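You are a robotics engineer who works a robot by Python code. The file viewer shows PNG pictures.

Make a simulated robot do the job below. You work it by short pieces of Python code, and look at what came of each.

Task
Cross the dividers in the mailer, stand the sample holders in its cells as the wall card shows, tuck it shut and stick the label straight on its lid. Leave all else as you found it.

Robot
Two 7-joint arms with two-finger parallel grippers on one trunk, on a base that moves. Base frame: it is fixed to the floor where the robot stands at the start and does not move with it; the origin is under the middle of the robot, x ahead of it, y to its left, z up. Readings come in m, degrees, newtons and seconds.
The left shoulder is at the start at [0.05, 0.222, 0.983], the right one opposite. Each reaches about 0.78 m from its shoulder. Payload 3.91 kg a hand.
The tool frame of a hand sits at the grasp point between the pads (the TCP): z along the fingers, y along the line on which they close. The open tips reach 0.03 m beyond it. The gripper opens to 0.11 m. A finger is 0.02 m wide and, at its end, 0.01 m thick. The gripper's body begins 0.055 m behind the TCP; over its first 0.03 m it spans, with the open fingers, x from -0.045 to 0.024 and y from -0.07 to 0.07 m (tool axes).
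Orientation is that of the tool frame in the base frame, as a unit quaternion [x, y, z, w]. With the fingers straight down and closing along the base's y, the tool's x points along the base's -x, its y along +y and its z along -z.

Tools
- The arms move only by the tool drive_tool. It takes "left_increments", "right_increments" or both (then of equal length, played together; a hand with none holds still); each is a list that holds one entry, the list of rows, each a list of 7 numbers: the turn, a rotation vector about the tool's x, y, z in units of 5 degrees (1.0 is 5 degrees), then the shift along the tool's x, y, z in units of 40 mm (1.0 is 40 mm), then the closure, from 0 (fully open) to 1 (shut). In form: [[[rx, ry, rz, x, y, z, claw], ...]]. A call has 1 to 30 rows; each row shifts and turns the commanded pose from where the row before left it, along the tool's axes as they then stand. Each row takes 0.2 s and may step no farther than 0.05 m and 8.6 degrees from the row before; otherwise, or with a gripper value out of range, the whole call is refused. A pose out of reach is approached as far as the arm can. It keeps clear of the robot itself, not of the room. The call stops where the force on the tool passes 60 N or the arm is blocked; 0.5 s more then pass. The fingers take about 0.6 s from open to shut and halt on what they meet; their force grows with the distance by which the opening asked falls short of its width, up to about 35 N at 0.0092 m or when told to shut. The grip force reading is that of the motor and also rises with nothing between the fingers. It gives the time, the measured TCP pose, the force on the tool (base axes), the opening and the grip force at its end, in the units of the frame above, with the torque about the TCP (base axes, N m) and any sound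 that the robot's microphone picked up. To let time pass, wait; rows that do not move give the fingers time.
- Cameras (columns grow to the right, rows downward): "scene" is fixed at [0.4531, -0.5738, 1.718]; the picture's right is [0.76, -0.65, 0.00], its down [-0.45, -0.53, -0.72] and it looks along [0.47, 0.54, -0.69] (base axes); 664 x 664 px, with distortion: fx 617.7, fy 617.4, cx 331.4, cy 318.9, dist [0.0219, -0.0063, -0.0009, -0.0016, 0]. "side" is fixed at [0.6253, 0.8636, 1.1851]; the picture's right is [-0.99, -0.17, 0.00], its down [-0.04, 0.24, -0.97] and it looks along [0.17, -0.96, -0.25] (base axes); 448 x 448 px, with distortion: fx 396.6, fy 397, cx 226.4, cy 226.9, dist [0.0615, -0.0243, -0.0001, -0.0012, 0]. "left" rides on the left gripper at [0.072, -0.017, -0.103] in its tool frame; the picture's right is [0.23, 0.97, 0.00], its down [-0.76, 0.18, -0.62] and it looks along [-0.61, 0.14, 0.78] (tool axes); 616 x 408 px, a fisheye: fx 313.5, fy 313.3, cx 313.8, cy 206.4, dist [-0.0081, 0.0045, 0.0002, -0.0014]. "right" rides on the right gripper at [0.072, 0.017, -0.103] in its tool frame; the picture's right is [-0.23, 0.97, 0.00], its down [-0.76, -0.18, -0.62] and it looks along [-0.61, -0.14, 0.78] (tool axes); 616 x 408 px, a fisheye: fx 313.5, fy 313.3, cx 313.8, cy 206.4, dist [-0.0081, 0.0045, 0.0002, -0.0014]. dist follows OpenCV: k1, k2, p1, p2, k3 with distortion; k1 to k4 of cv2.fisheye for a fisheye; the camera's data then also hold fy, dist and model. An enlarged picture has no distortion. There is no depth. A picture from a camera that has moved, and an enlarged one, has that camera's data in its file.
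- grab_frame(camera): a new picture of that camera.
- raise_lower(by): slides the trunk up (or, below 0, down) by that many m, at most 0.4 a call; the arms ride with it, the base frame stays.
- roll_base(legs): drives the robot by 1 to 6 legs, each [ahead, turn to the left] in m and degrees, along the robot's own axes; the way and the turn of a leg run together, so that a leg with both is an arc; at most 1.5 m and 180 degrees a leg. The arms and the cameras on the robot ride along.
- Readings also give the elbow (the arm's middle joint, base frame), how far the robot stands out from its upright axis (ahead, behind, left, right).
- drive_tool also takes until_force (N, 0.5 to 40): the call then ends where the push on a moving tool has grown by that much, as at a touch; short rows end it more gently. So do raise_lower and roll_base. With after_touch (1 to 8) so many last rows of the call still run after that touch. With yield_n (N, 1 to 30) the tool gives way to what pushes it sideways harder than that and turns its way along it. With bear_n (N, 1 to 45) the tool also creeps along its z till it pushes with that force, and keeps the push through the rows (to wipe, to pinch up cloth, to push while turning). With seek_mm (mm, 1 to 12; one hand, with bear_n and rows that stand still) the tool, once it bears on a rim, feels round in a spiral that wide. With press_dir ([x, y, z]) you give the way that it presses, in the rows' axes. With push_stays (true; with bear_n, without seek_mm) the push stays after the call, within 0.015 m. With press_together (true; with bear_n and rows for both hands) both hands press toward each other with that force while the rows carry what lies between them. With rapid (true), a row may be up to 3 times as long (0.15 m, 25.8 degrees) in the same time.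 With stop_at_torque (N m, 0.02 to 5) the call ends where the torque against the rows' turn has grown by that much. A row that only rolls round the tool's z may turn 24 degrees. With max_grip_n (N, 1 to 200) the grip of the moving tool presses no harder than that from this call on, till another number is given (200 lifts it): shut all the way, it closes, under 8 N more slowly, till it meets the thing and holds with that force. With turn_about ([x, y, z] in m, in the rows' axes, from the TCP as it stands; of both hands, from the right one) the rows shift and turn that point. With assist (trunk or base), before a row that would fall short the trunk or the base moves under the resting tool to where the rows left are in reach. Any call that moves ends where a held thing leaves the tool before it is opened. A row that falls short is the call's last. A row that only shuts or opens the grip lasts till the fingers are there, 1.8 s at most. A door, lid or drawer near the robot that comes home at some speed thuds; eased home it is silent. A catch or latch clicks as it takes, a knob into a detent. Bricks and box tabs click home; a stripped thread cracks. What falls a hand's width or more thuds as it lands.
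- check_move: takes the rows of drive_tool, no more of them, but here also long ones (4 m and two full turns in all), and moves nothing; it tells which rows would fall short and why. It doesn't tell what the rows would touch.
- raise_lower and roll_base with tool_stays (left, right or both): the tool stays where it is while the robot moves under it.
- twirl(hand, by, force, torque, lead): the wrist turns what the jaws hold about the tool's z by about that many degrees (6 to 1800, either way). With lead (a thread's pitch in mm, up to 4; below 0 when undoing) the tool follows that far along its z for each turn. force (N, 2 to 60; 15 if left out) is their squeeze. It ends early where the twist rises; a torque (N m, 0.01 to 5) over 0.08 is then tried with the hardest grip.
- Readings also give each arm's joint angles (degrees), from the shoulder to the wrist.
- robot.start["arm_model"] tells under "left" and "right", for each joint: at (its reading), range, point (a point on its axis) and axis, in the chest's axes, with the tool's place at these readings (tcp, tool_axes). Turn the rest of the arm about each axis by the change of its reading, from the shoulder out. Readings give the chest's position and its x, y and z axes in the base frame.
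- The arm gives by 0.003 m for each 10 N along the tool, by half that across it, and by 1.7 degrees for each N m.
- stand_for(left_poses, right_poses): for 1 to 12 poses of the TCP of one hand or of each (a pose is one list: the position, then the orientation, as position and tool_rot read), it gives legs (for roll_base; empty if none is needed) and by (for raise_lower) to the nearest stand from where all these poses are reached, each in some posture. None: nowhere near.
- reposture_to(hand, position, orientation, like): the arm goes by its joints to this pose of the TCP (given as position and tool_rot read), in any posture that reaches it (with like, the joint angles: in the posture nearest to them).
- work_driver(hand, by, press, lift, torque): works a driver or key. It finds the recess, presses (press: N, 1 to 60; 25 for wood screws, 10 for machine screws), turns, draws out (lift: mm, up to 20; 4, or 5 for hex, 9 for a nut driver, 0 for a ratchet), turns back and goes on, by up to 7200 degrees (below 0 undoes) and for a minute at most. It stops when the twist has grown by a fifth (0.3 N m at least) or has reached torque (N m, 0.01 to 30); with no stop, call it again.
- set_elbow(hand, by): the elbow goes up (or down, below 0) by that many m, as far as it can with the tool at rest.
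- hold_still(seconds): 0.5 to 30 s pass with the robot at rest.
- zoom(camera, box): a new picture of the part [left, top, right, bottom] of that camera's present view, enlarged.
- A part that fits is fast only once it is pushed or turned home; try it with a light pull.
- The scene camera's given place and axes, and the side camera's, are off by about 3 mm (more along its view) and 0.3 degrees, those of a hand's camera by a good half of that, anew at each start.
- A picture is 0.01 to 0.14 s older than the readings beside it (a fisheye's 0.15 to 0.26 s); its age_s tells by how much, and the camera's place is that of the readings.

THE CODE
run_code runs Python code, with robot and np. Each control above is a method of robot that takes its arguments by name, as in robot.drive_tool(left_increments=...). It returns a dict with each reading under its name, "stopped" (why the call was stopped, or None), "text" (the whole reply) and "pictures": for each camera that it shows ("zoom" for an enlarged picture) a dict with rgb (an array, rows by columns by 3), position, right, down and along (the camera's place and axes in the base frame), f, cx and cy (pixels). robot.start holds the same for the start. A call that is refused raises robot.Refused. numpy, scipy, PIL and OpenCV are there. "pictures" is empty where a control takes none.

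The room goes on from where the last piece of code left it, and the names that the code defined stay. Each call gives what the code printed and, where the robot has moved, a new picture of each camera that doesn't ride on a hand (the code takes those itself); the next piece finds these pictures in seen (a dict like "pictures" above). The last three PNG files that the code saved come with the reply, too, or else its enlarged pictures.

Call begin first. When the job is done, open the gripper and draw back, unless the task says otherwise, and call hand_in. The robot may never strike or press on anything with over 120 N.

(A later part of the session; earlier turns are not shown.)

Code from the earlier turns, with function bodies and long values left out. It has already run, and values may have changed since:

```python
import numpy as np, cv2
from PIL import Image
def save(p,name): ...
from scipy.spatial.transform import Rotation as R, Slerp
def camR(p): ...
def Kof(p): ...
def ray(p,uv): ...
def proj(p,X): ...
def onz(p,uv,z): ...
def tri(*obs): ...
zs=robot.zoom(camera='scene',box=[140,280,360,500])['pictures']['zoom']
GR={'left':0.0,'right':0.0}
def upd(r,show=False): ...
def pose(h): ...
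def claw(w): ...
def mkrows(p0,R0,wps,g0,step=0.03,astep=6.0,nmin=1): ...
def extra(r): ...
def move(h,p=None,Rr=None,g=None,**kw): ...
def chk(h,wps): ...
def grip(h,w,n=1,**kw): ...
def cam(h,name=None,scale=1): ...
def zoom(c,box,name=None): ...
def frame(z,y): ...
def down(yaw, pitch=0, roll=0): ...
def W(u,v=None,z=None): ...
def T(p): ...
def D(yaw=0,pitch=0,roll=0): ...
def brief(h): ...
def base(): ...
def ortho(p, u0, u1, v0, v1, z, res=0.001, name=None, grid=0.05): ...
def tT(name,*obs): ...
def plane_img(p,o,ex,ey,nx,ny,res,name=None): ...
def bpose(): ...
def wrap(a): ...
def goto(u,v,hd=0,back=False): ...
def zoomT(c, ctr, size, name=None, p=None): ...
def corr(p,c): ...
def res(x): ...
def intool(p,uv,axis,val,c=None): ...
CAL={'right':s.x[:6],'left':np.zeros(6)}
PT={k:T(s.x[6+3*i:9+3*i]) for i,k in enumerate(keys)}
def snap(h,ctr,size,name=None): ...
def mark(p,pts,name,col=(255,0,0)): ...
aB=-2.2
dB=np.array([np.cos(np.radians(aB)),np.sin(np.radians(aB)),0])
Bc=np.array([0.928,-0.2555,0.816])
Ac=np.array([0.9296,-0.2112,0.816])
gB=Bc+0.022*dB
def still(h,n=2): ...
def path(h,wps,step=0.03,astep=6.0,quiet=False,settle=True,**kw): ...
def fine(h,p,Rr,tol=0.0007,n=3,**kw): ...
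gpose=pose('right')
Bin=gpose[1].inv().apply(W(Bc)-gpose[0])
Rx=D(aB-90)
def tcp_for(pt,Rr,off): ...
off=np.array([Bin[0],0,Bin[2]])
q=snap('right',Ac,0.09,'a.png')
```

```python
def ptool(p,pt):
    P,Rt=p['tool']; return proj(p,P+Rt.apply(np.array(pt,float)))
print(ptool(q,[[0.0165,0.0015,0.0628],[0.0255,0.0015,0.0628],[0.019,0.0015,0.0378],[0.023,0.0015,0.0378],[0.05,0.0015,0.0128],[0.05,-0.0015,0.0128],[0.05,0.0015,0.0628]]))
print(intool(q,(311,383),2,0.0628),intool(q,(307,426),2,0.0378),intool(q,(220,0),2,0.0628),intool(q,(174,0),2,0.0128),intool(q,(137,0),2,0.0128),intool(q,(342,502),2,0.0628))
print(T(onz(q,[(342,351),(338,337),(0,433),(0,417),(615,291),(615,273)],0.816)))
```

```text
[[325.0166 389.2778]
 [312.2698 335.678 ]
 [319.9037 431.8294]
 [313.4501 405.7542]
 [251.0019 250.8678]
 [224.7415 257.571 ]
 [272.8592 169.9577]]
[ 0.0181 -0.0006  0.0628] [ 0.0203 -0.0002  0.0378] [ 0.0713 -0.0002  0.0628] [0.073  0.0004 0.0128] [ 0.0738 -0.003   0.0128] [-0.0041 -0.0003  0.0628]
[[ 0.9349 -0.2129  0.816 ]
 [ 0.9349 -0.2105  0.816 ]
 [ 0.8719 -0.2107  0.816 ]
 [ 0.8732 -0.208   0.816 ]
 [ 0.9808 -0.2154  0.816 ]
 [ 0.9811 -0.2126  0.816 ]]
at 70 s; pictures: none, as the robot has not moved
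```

```python
pX=np.array([0.9310,-0.2336,0.885])
fine('right',W(pX),Rx,tol=0.0005)
move('right',W(pX+[0,0,-0.018]),Rx,step=0.004,until_force=2.5)
q=snap('right',Ac,0.09,'a.png')
zs1=zoom('side',[232,205,282,255],'b.png');
```

```text
right T [ 0.9318 -0.2319  0.8858] z [-0.001 -0.002 -1.   ] y [ 0.999 -0.038 -0.001] F [-0.  -0.4  0.3] w 0.0022 gf 15.2 J [85.3, 38.8, -95.4, 61.4, 90.7, -81.0, 115.4]
right T [ 0.9331 -0.2359  0.8664] z [ 0.002  0.006 -1.   ] y [ 0.999 -0.038  0.001] F [-0.5 -0.   1.2] w 0.0022 gf 14.9 J [83.0, 38.5, -95.2, 60.0, 90.3, -78.8, 114.4]
at 73 s; pictures: scene, side, a.png, b.png
```

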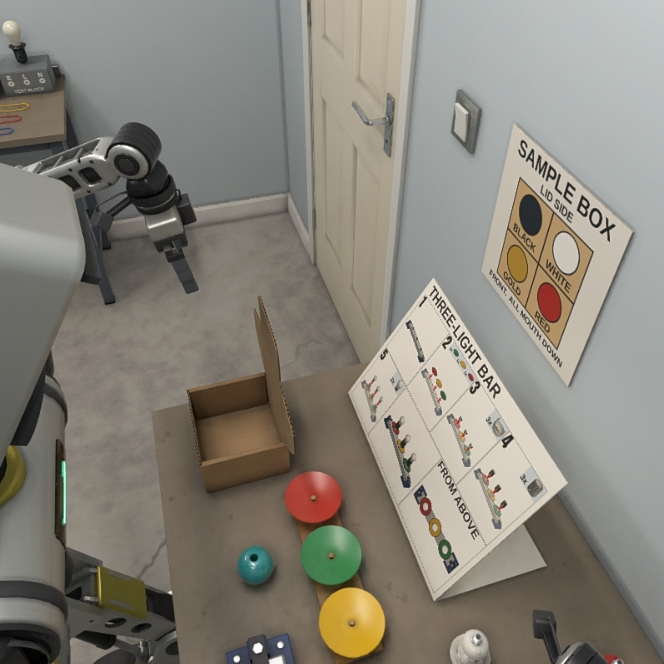

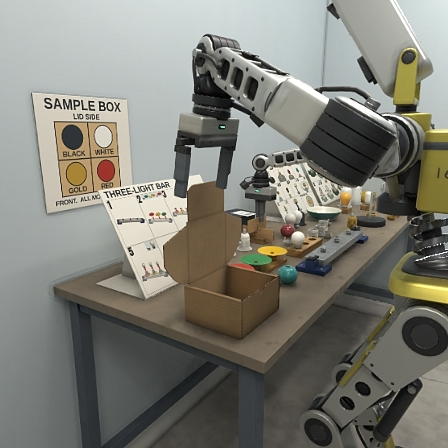

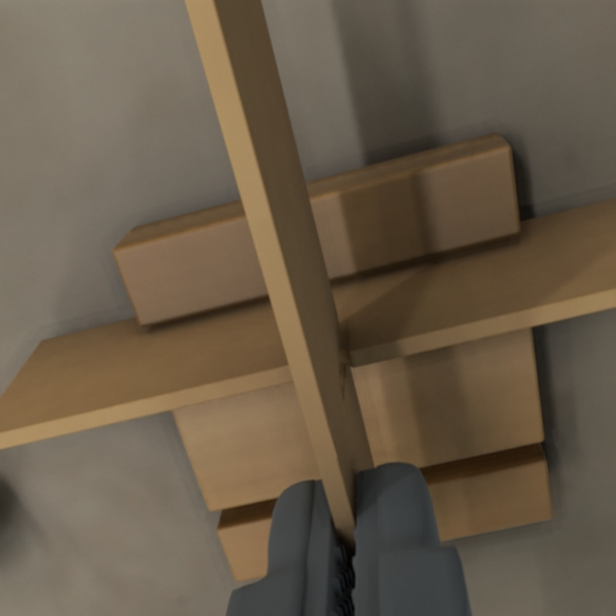

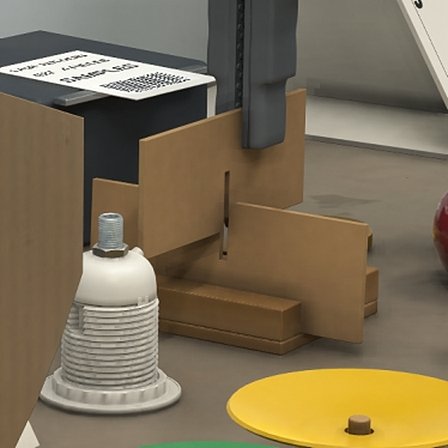

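```python
print(T(onz(q,[(114,249),(513,148)],0.777)),PT['rFL'],PT['rRL'])
print(T(onz(q,[(0,448),(0,431),(615,310),(615,292),(352,366),(350,352)],0.816)))
print(T(onz(q,[(187,0),(217,0),(333,520),(352,520)],0.8536)))
```

```text
[[ 0.8907 -0.1921  0.777 ]
 [ 0.9717 -0.1957  0.777 ]] [ 0.8902 -0.1918  0.7775] [ 0.9716 -0.1945  0.7765]
[[ 0.8676 -0.2124  0.816 ]
 [ 0.8693 -0.2094  0.816 ]
 [ 0.9804 -0.2175  0.816 ]
 [ 0.9806 -0.2146  0.816 ]
 [ 0.9349 -0.2149  0.816 ]
 [ 0.9353 -0.2125  0.816 ]]
[[ 0.9326 -0.1606  0.8536]
 [ 0.9357 -0.1614  0.8536]
 [ 0.93   -0.224   0.8536]
 [ 0.9327 -0.2248  0.8536]]
at 73 s; pictures: none, as the robot has not moved
```

```python
def rel(h,d,**kw):
    p,Rr=pose(h); return move(h,p+W(np.array(d,float)),Rr,**kw)
rel('right',[-0.001,0.0017,-0.008],step=0.003,until_force=2.5)
rel('right',[0,0,-0.016],step=0.003,until_force=2.5)
q=snap('right',Ac,0.09,'a.png')
zs1=zoom('side',[232,205,282,255],'b.png');
```

```text
right T [ 0.931  -0.2334  0.8584] z [ 0.     0.007 -1.   ] y [ 0.999 -0.038 -0.   ] F [-0.2  0.4  0.1] w 0.0022 gf 14.8 J [82.2, 38.3, -95.2, 60.0, 90.0, -78.1, 114.6]
STOPPED: stopped in row 6 (right hand): the force on the tool changed by as much as was asked; the commanded pose now lies on the row's line, as far along as the tool got
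right T [ 0.9298 -0.2323  0.8434] z [ 0.     0.007 -1.   ] y [ 0.999 -0.038 -0.   ] F [ 0.4  0.6 -0.4] w 0.0022 gf 14.8 J [80.5, 37.7, -95.1, 59.0, 89.4, -76.6, 114.4]
at 76 s; pictures: scene, side, a.png, b.png
```

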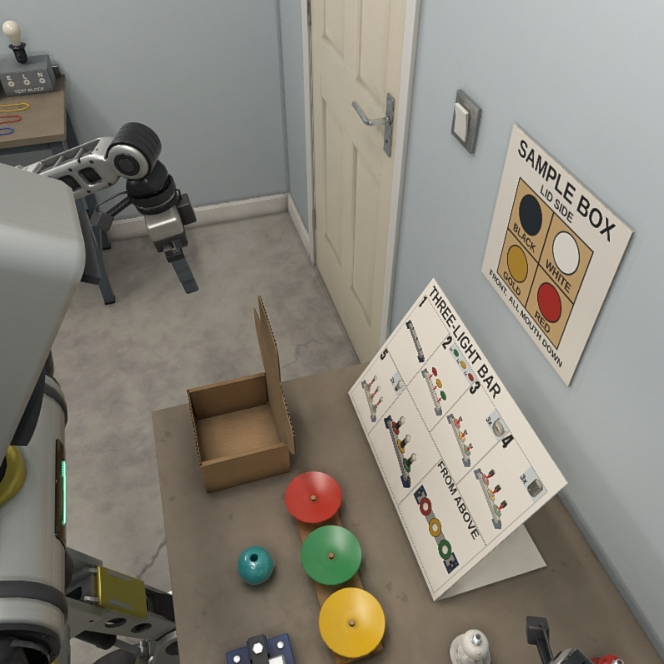

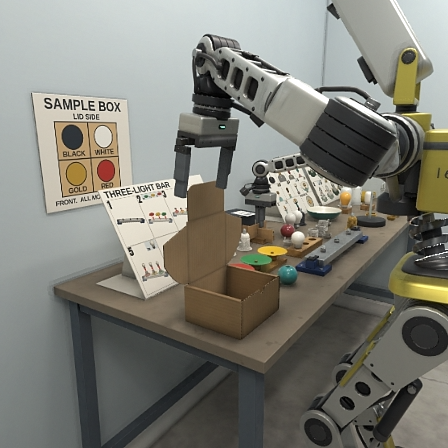

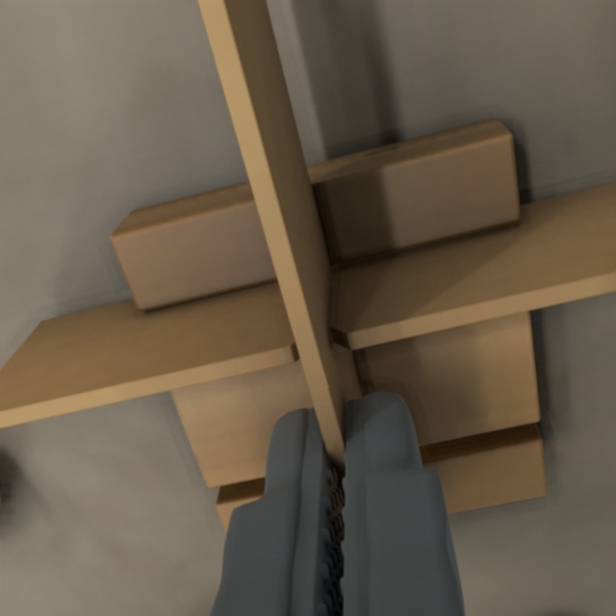

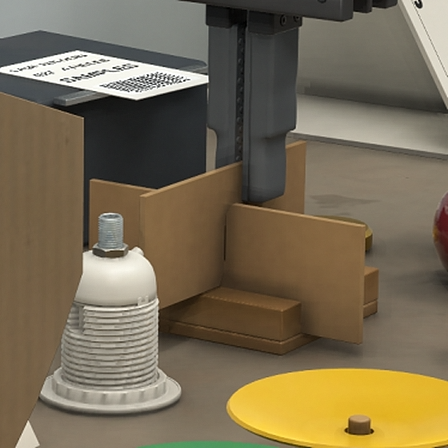

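```python
grip('right',0.014)
rel('right',[0,0,0.055],step=0.012)
gA=Ac-0.027*dB+[0,0.0003,0]
move('right',W(gA[0],gA[1],0.90),D(aB),claw(0.026))
move('right',W(gA[0],gA[1],0.866),D(aB),step=0.012)
q=snap('right',Ac,0.15,'a.png')
mark(q,[PT['Af'],PT['Ar'],gA,Ac],'a.png')
zs1=zoom('side',[232,205,282,255],'b.png');
chk('right',[(W(0.88,-0.21,0.96),D(0)),(W(0.66,0.0,0.96),D(45)),(W(0.64,0.314,0.95),D(90)),(W(0.672,0.314,0.93),D(90)),(W(0.672,0.314,0.83),D(90))]);
```

```text
right T [ 0.9297 -0.2323  0.8433] z [ 0.     0.007 -1.   ] y [ 0.999 -0.038 -0.   ] F [-0.1  0.7  0.6] w 0.0142 gf 0.2 J [80.5, 37.7, -95.1, 59.0, 89.4, -76.6, 114.4]
right T [ 0.9306 -0.2335  0.8982] z [ 0.     0.007 -1.   ] y [ 0.999 -0.038 -0.   ] F [ 0.5 -0.6  0.2] w 0.0142 gf 0.0 J [85.4, 39.8, -92.9, 62.8, 89.8, -83.1, 115.8]
right T [ 0.9017 -0.209   0.9006] z [ 0.002  0.002 -1.   ] y [0.034 0.999 0.002] F [0.5 0.1 0.1] w 0.0259 gf 0.1 J [86.1, 43.2, -94.3, 74.8, 89.1, -82.5, 34.3]
right T [ 0.9022 -0.211   0.864 ] z [-0.003 -0.007 -1.   ] y [ 0.038  0.999 -0.007] F [0.1 0.6 0.3] w 0.0259 gf 0.1 J [82.3, 41.8, -94.7, 72.2, 87.3, -79.2, 33.7]
right hand would fall short: row 15, 16 (row 15: joint 2 at its end (1 is at the shoulder); short by 0.004 m and 1.0 degrees; no clear posture reaches the last pose from here; it does with the tool turned by [14.0, -6.0, 0.0] degrees about the base axes; with assist the robot looks for a place from which the rows are in reach)
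at 83 s; pictures: scene, side, a.png, b.png
```

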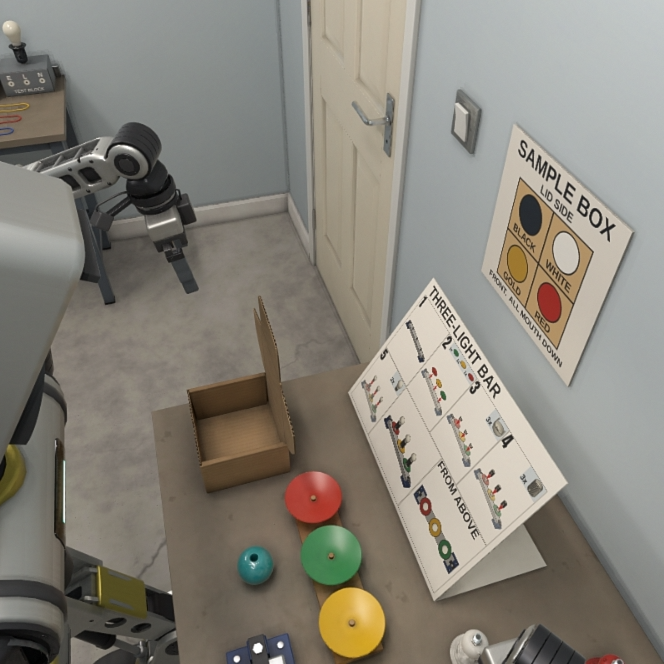

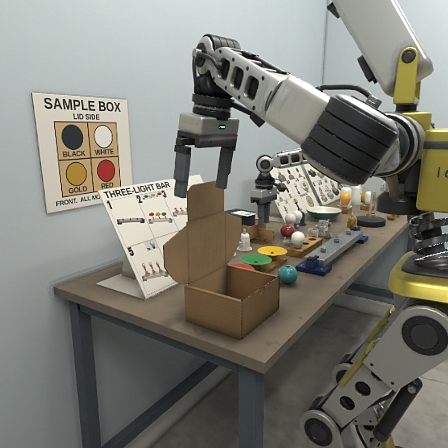

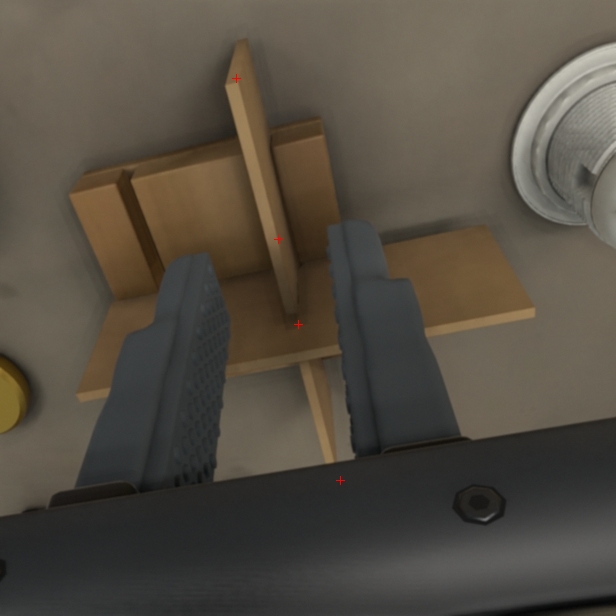

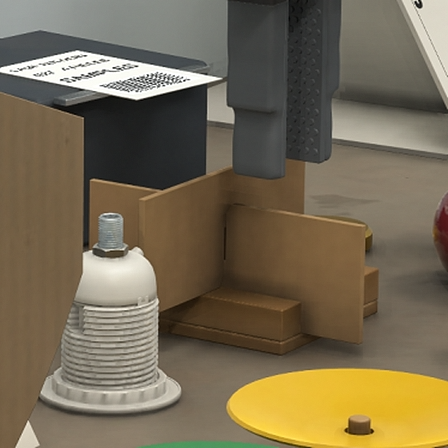

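```python
move('right',W(gA[0],gA[1]-0.0005,0.828),D(aB),step=0.008,until_force=4)
grip('right',0.008)
grip('right',0.0,max_grip_n=25)
still('right'); gposeA=pose('right')
rel('right',[0,0,0.03],step=0.005)
rel('right',[0,0,0.05],step=0.012)
q=snap('right',Ac+[0,0,0.07],0.15,'a.png')
zs1=zoom('side',[222,180,292,250],'b.png');
```

```text
right T [ 0.903  -0.2091  0.8294] z [-0.     0.002 -1.   ] y [0.04  0.999 0.002] F [ 0.3 -0.9 -0.3] w 0.0259 gf 0.0 J [78.3, 40.4, -94.8, 69.4, 86.0, -75.3, 32.5]
right T [ 0.9029 -0.2092  0.8293] z [-0.     0.002 -1.   ] y [0.046 0.999 0.002] F [ 0.   0.9 -0.6] w 0.0102 gf 0.0 J [78.3, 40.4, -94.8, 69.4, 85.9, -75.3, 32.9]
right T [ 0.9029 -0.2092  0.8293] z [-0.     0.002 -1.   ] y [0.046 0.999 0.002] F [-0.5  0.6  0.4] w 0.0019 gf 31.3 J [78.3, 40.4, -94.8, 69.4, 85.9, -75.3, 32.9]
right T [ 0.9027 -0.21    0.8601] z [-0.     0.002 -1.   ] y [0.046 0.999 0.002] F [ 0.3 -1.  -0.2] w 0.0023 gf 21.8 J [81.0, 41.8, -93.4, 71.9, 86.6, -78.9, 33.6]
right T [ 0.9017 -0.2102  0.9115] z [-0.     0.002 -1.   ] y [0.046 0.999 0.002] F [ 0.2  0.4 -0.3] w 0.0023 gf 21.8 J [87.5, 43.2, -94.7, 74.7, 90.0, -83.3, 34.7]
at 90 s; pictures: scene, side, a.png, b.png
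```

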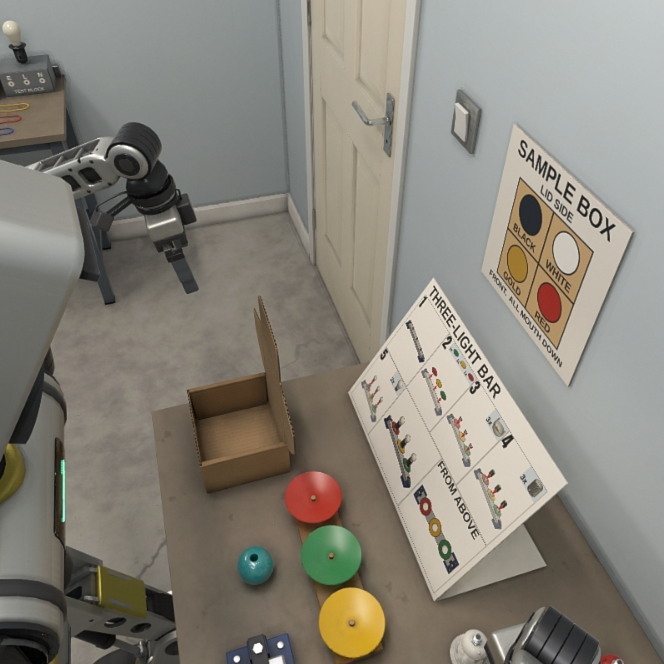

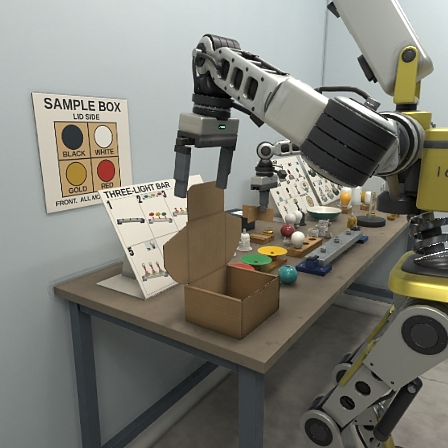

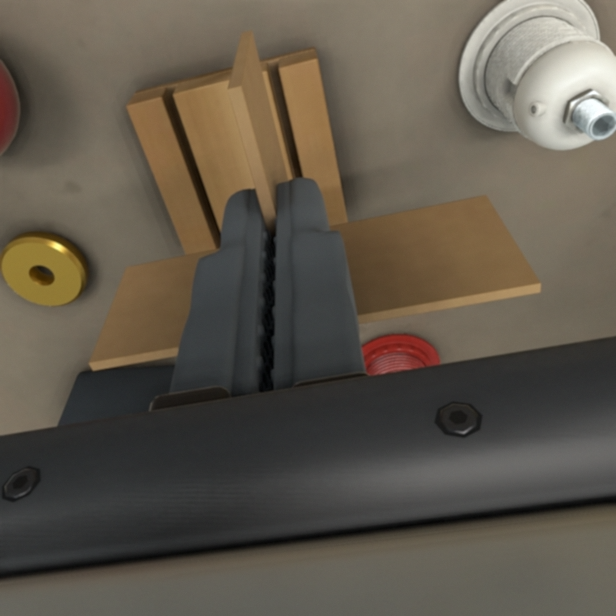

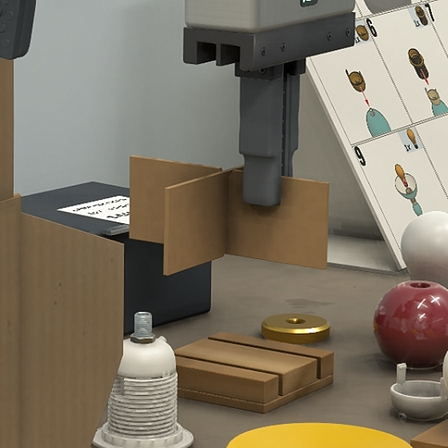

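```python
Xin=gposeA[1].inv().apply(W(Ac)-gposeA[0]); Xin[1]=0; print('cross top centre in tool',Xin)
path('right',[(W(0.89,-0.21,0.99),D(0)),(W(0.70,-0.17,1.0),D(0))],step=0.025)
def shift_base(u,v,ub=0.10):
    b,h=bpose(); legs=[]
    if abs(h)>0.5: legs.append([0,float(-h)])
    if b[0]>ub: legs.append([float(ub-b[0]),0])
    s=np.sign(v-b[1])
    legs+=[[0,90*float(s)],[float(abs(v-b[1])),0],[0,-90*float(s)]]
    r=upd(robot.roll_base(legs=legs)); 
    if r.get('stopped'): base(); return
    b,h=bpose()
    a=np.clip(np.degrees(np.arctan2(v-b[1],u-b[0])),-4,4)
    legs=([[0,float(a-h)]] if abs(a-h)>0.7 else [])+[[float(u-b[0]),0]]
    r=upd(robot.roll_base(legs=legs)); base()
shift_base(0.25,0.30)
brief('left');brief('right')
```

```text
cross top centre in tool [-0.0269  0.      0.0133]
right T [ 0.7001 -0.1693  0.9998] z [ 0.003  0.003 -1.   ] y [0.001 1.    0.003] F [-0.2  0.5  0.2] w 0.0023 gf 21.5 J [98.1, 66.2, -89.3, 129.6, 97.6, -93.9, 64.3]
base T [0.2409 0.3003] hd 0.2 chest z 1.1453 out [0.378, 0.293, 0.579, 0.545] t 161.2
left T [0.522  0.7223 1.1008] z [ 0.171  0.002 -0.985] y [-0.004  1.     0.002] F [ 0.1 -0.3 -0.1] w 0.1102 gf 0.2 J [81.4, 102.2, -51.5, 123.1, 104.7, -105.0, 24.3]
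right T [0.5755 0.0631 0.9994] z [ 0.  0. -1.] y [0.007 1.    0.   ] F [-0.9 -0.5  0.8] w 0.0023 gf 21.7 J [98.1, 65.9, -89.2, 129.4, 97.7, -94.3, 64.3]
at 161 s; pictures: scene, side
```

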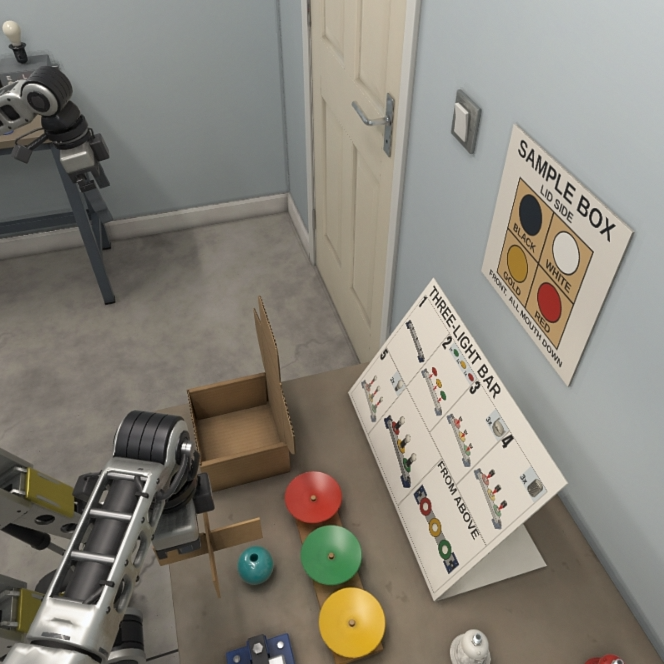

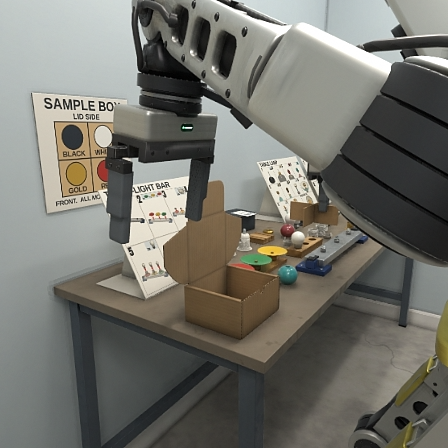

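```python
path('right',[(W(0.58,0.15,0.98),D(45)),(W(0.60,0.25,0.96),D(90)),(W(0.655,0.314,0.935),D(90))],step=0.025)
q=snap('right',[0.675,0.32,0.848],0.24,'a.png')
BOXC=np.array([[0.6045,0.266,0.848],[0.6045,0.416,0.848],[0.7445,0.266,0.848],[0.7445,0.416,0.848],[0.6015,0.2575,0.848],[0.747,0.2575,0.848]])
mark(q,BOXC,'a.png')
zoom('side',[150,130,330,345],'b.png');
```

```text
right T [0.6556 0.3134 0.9326] z [-0.002 -0.006 -1.   ] y [-1.    -0.002  0.002] F [ 1.3 -0.5  0.2] w 0.0023 gf 21.7 J [89.1, 12.2, -92.8, 92.6, 89.0, -87.4, -9.6]
at 166 s; pictures: scene, side, a.png, b.png
```

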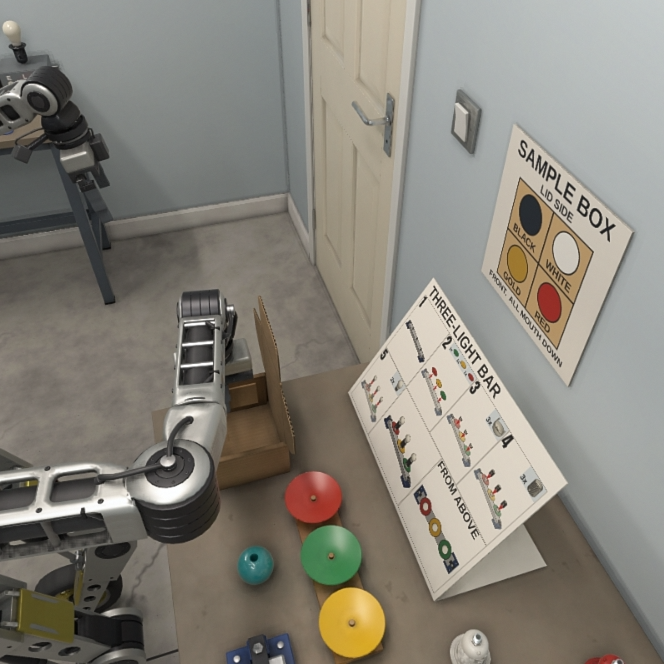

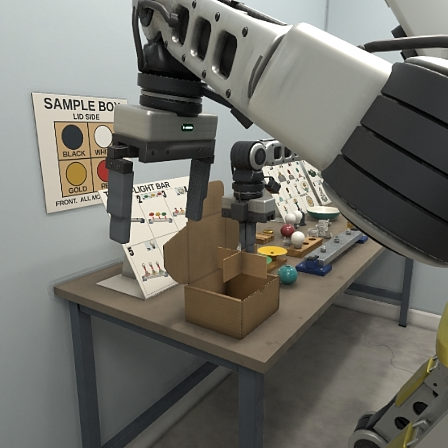

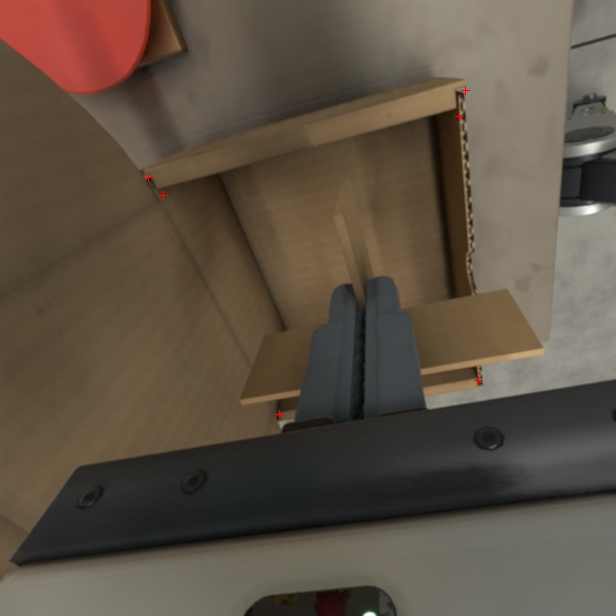

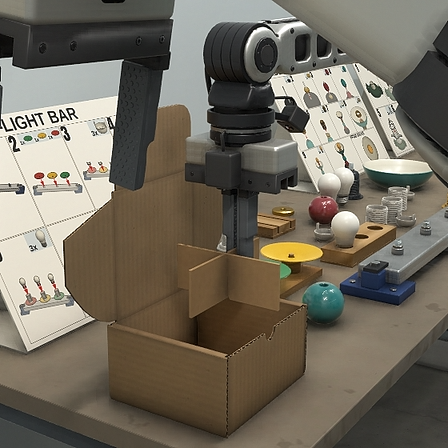

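```python
for z in (0.845,0.848):
    print(z,T(onz(q,[(457,107),(161,188),(465,80),(142,172),(482,386),(477,378),(277,412)],z)))
print('floor',T(onz(q,[(222,177),(285,329),(432,115),(449,298)],0.764)))
print('B ends',intool(q,(241,402),2,0.0133),intool(q,(543,352),2,0.0133),intool(q,(266,335),2,0.0633),intool(q,(508,290),2,0.0633))
print('A end',intool(q,(338,215),2,0.0133))
```

```text
0.845 [[0.6046 0.263  0.845 ]
 [0.7452 0.2633 0.845 ]
 [0.6006 0.2545 0.845 ]
 [0.7499 0.2551 0.845 ]
 [0.6018 0.4251 0.845 ]
 [0.6048 0.4171 0.845 ]
 [0.7471 0.4169 0.845 ]]
0.848 [[0.6051 0.2627 0.848 ]
 [0.7435 0.263  0.848 ]
 [0.6011 0.2543 0.848 ]
 [0.7482 0.2549 0.848 ]
 [0.6024 0.4223 0.848 ]
 [0.6053 0.4144 0.848 ]
 [0.7454 0.4142 0.848 ]]
floor [[0.7464 0.2751 0.764 ]
 [0.7485 0.397  0.764 ]
 [0.606  0.2722 0.764 ]
 [0.6084 0.399  0.764 ]]
B ends [-0.0279 -0.0632  0.0133] [-0.0299  0.0642  0.0133] [-0.0263 -0.0623  0.0633] [-0.0286  0.0647  0.0633]
A end [0.0388 0.0002 0.0133]
at 166 s; pictures: none, as the robot has not moved
```

```python
def RTab(axis,deg): return R.from_rotvec(W(np.array(axis,float))*np.radians(deg))
Rin=RTab([0,1,0],-4)*D(90)
move('right',W(0.6725,0.3105,0.922),Rin,step=0.01)
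move('right',W(0.6725,0.3105,0.885),Rin,step=0.006,until_force=2.5)
q=snap('right',[0.675,0.32,0.848],0.2,'a.png')
zoom('side',[170,190,310,345],'b.png');
```

```text
right T [0.6731 0.3105 0.9243] z [ 0.068  0.002 -0.998] y [-0.998 -0.003 -0.068] F [-0.2 -1.2  0.3] w 0.0023 gf 21.9 J [88.6, 12.8, -94.0, 91.9, 84.6, -85.0, -10.3]
right T [0.6715 0.3123 0.8847] z [ 0.077 -0.003 -0.997] y [-0.997  0.007 -0.077] F [ 0.2  0.6 -0.3] w 0.0023 gf 21.8 J [84.6, 12.0, -96.7, 90.8, 80.3, -81.7, -9.3]
at 169 s; pictures: scene, side, a.png, b.png
```

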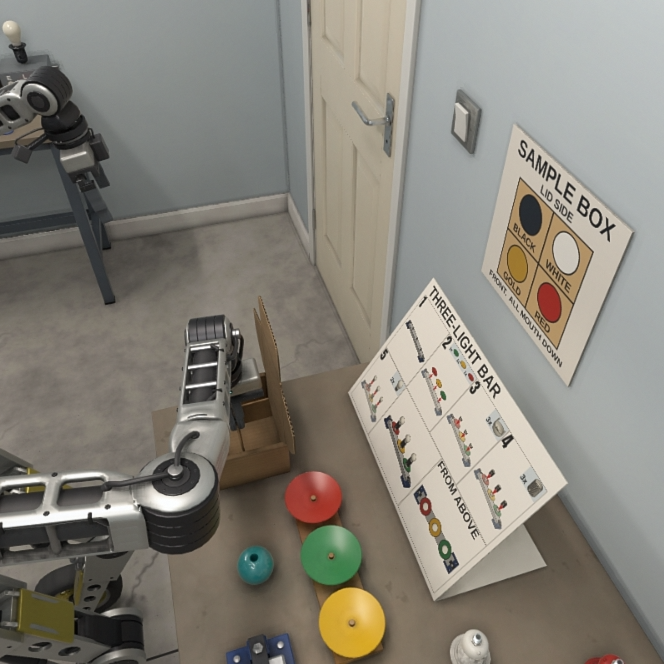

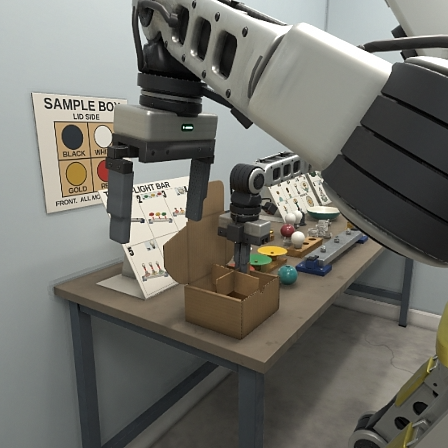

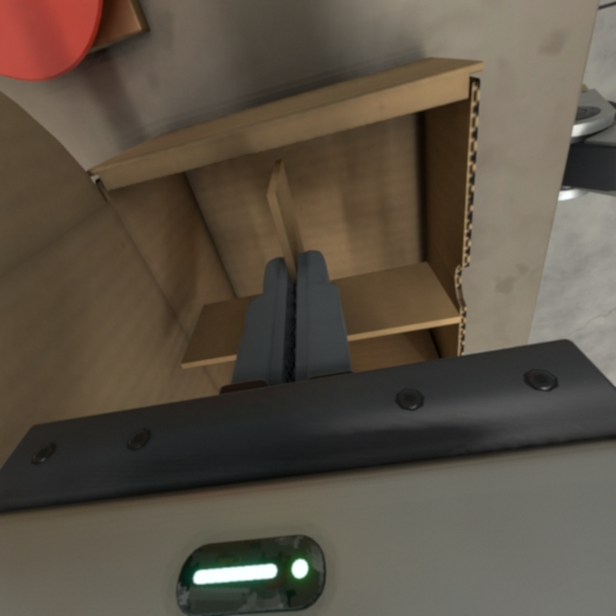

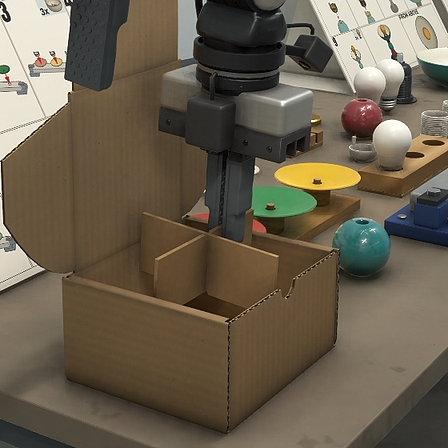

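```python
move('right',W(0.6728,0.3110,0.845),Rin,step=0.006,until_force=2.5)
move('right',W(0.6735,0.3108,0.824),RTab([0,1,0],-2.5)*D(90),step=0.003,until_force=2.0)
q=snap('right',[0.675,0.32,0.83],0.18,'a.png')
zoom('side',[170,190,310,345],'b.png');
```

```text
right T [0.6749 0.3093 0.8458] z [ 0.068 -0.001 -0.998] y [-0.998 -0.    -0.068] F [-0.1 -0.2 -0.2] w 0.0023 gf 21.3 J [81.3, 11.4, -100.0, 88.0, 77.8, -77.4, -10.9]
STOPPED: stopped in row 8 (right hand): the force on the tool changed by as much as was asked; the commanded pose now lies on the row's line, as far along as the tool got
right T [0.6743 0.3107 0.828 ] z [ 0.043  0.008 -0.999] y [-0.999 -0.    -0.043] F [-0.5  1.  -0.5] w 0.0023 gf 21.6 J [79.1, 11.0, -100.3, 85.9, 77.5, -76.1, -12.2]
at 173 s; pictures: scene, side, a.png, b.png
```

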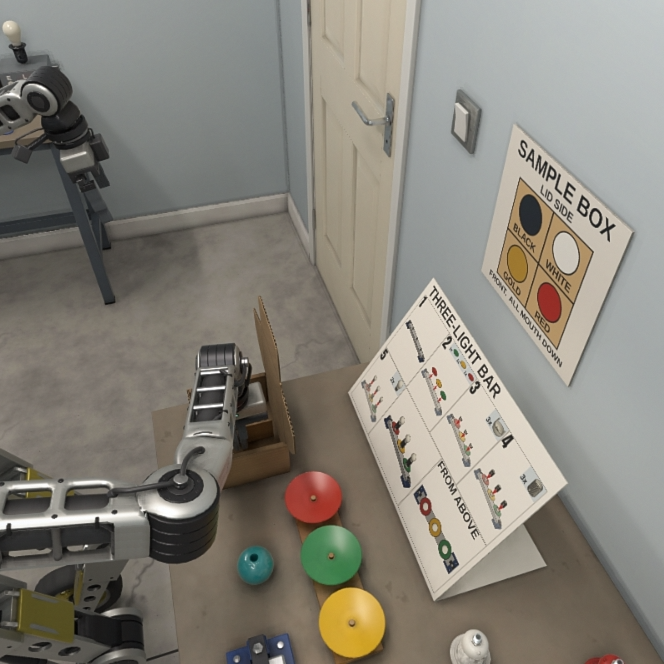

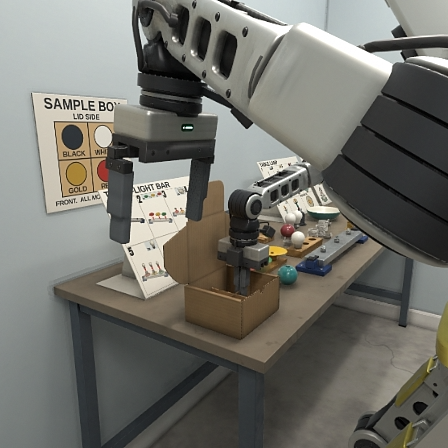

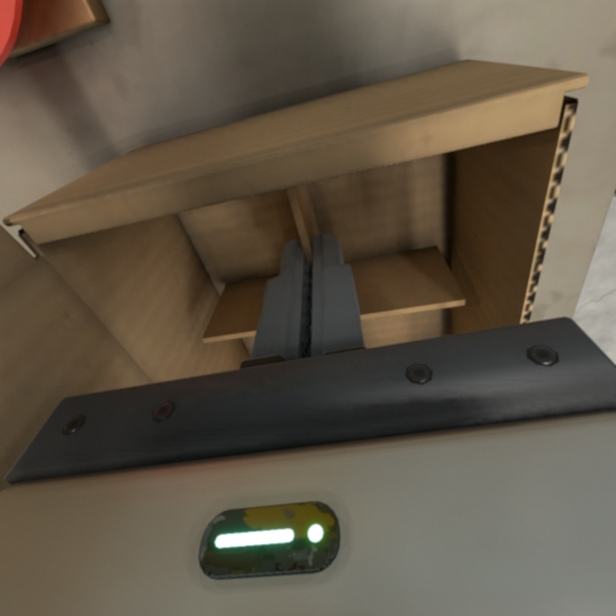

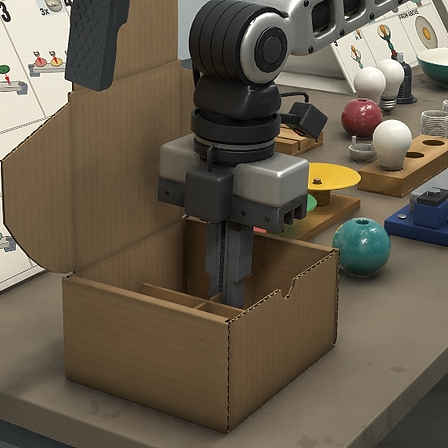

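```python
grip('right',0.018)
path('right',[(W(0.672,0.3107,0.86),None),(W(0.655,0.3107,0.91),None)],step=0.012)
path('right',[(W(0.65,0.325,0.93),D(60),0.0),(W(0.68,0.335,0.94),D(0,-8),0.0)])
q=snap('right',[0.675,0.339,0.83],0.24,'a.png')
ortho(q,0.58,0.78,0.24,0.44,0.815,0.00025,'b.png',grid=0.02);
```

```text
right T [0.6742 0.3106 0.8279] z [ 0.043  0.008 -0.999] y [-0.999 -0.    -0.043] F [-0.3  0.9  0.1] w 0.0181 gf 0.0 J [79.1, 11.0, -100.3, 85.9, 77.5, -76.1, -12.2]
right T [0.6525 0.3118 0.9095] z [ 0.043  0.008 -0.999] y [-0.999 -0.    -0.043] F [ 0.5 -0.4  0.7] w 0.0181 gf 0.1 J [86.3, 13.5, -94.1, 95.6, 83.4, -84.7, -7.2]
right T [0.6822 0.3356 0.9387] z [-0.14  -0.005 -0.99 ] y [ 0.003  1.    -0.006] F [ 0.1 -0.5  0.2] w 0.1103 gf 0.0 J [87.3, 5.0, -89.7, 75.1, 94.8, -92.4, 70.5]
at 179 s; pictures: scene, side, a.png, b.png
```

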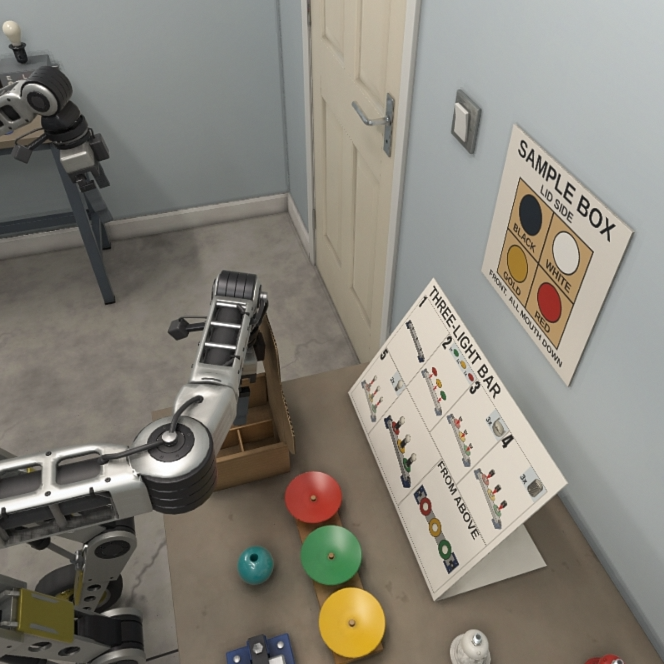

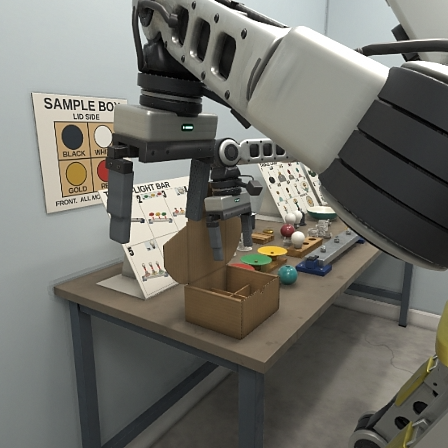

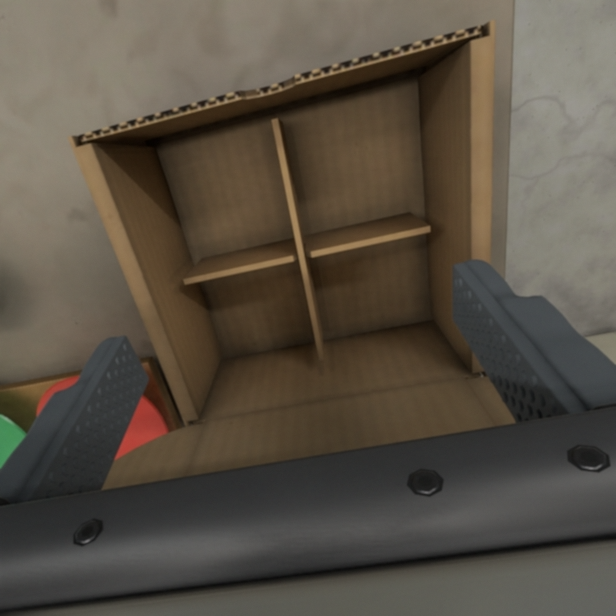

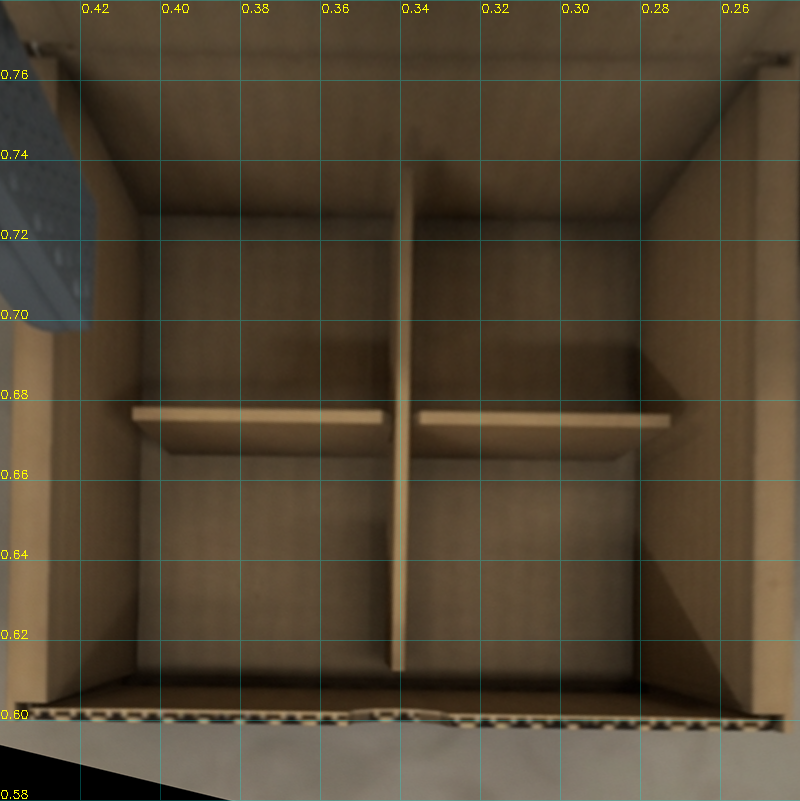

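```python
path('right',[(W(0.62,0.28,0.98),D(0,5)),(W(0.56,0.07,1.02),D(0,15))])
zz=zoom('scene',[140,280,360,500],'a.png')
d=np.abs(zz['rgb'].astype(float)-zs['rgb'].astype(float)).mean(2); Image.fromarray(np.clip(d*4,0,255).astype(np.uint8)).save('b.png')
shift_base(0.36,0.06)
```

```text
right T [0.5584 0.0699 1.0203] z [ 0.261  0.002 -0.965] y [-0.006  1.     0.001] F [ 0.1  0.2 -0.1] w 0.1103 gf 0.0 J [96.7, 71.3, -81.5, 143.3, 88.7, -92.4, 71.6]
base T [0.362  0.0581] hd 0.5 chest z 1.1471 out [0.344, 0.293, 0.579, 0.556] t 195.1
at 195 s; pictures: scene, side, a.png, b.png
```

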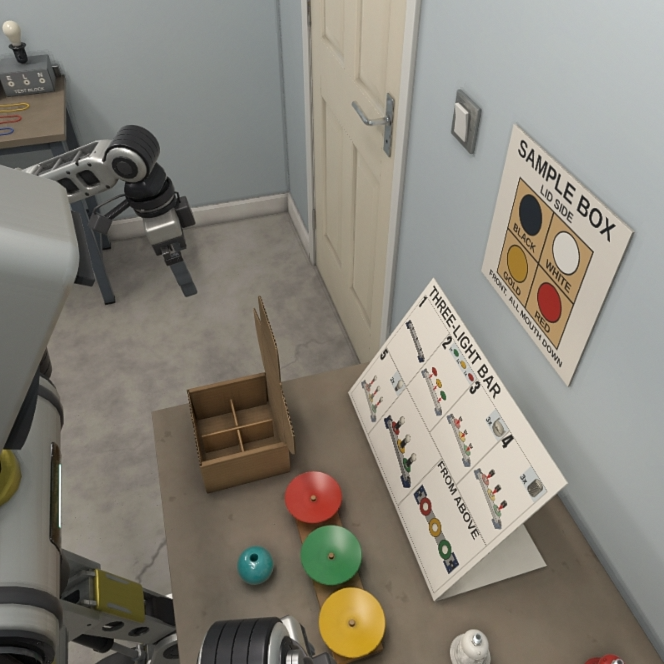

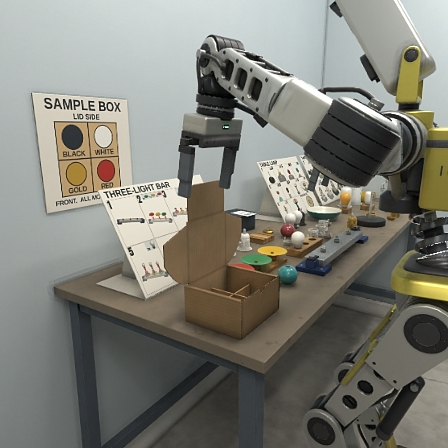

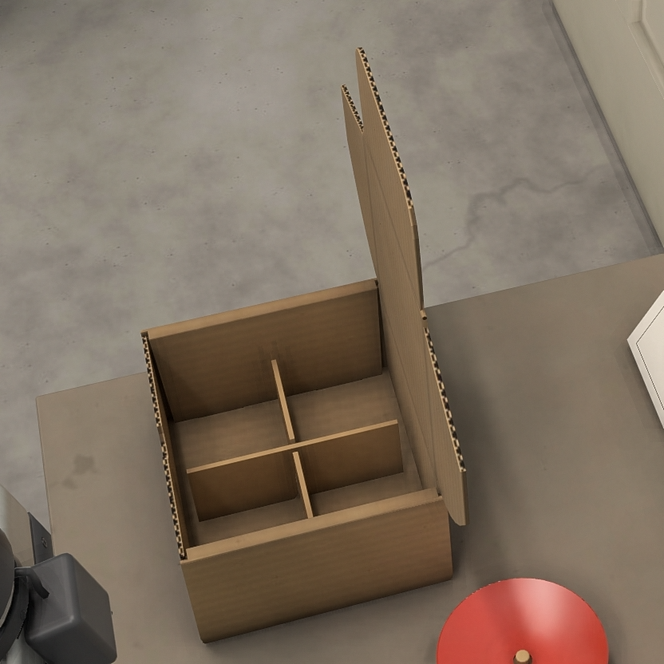

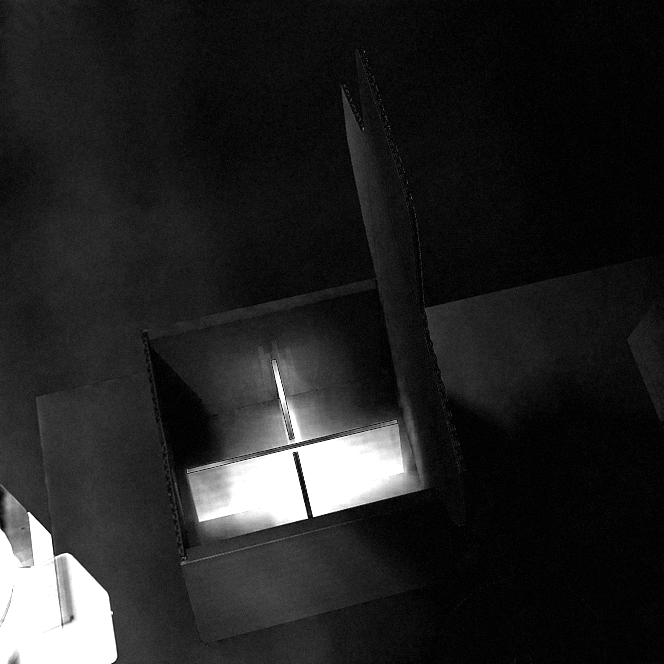

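```python
move('right',W(0.80,-0.13,0.96),D(0,25))
move('right',W(0.83,-0.13,0.88),D(0,30),step=0.02)
H1=snap('right',[0.92,-0.109,0.80],0.12,'a.png')
HS=zoom('side',[230,224,260,256],'b.png')
move('right',W(0.93,-0.125,0.93),D(0,0),step=0.02)
H2=snap('right',[0.92,-0.109,0.80],0.12,'c.png')
```

```text
right T [ 0.7998 -0.1304  0.9611] z [ 0.424  0.004 -0.905] y [-0.004  1.     0.002] F [0.7 0.1 0.3] w 0.1103 gf 0.0 J [87.6, 55.5, -89.8, 125.2, 64.0, -81.0, 72.3]
right T [ 0.8292 -0.1288  0.8808] z [ 0.495 -0.003 -0.869] y [ 0.001  1.    -0.002] F [-0.  -0.2  0.6] w 0.1103 gf 0.1 J [76.7, 52.1, -94.7, 117.7, 46.5, -70.9, 75.0]
right T [ 0.931  -0.1266  0.9294] z [ 0.003  0.005 -1.   ] y [-0.001  1.     0.005] F [-0.4  0.1 -0.3] w 0.1103 gf 0.1 J [86.3, 28.0, -88.6, 64.1, 87.3, -87.9, 36.5]
at 200 s; pictures: scene, side, a.png, b.png, c.png
```

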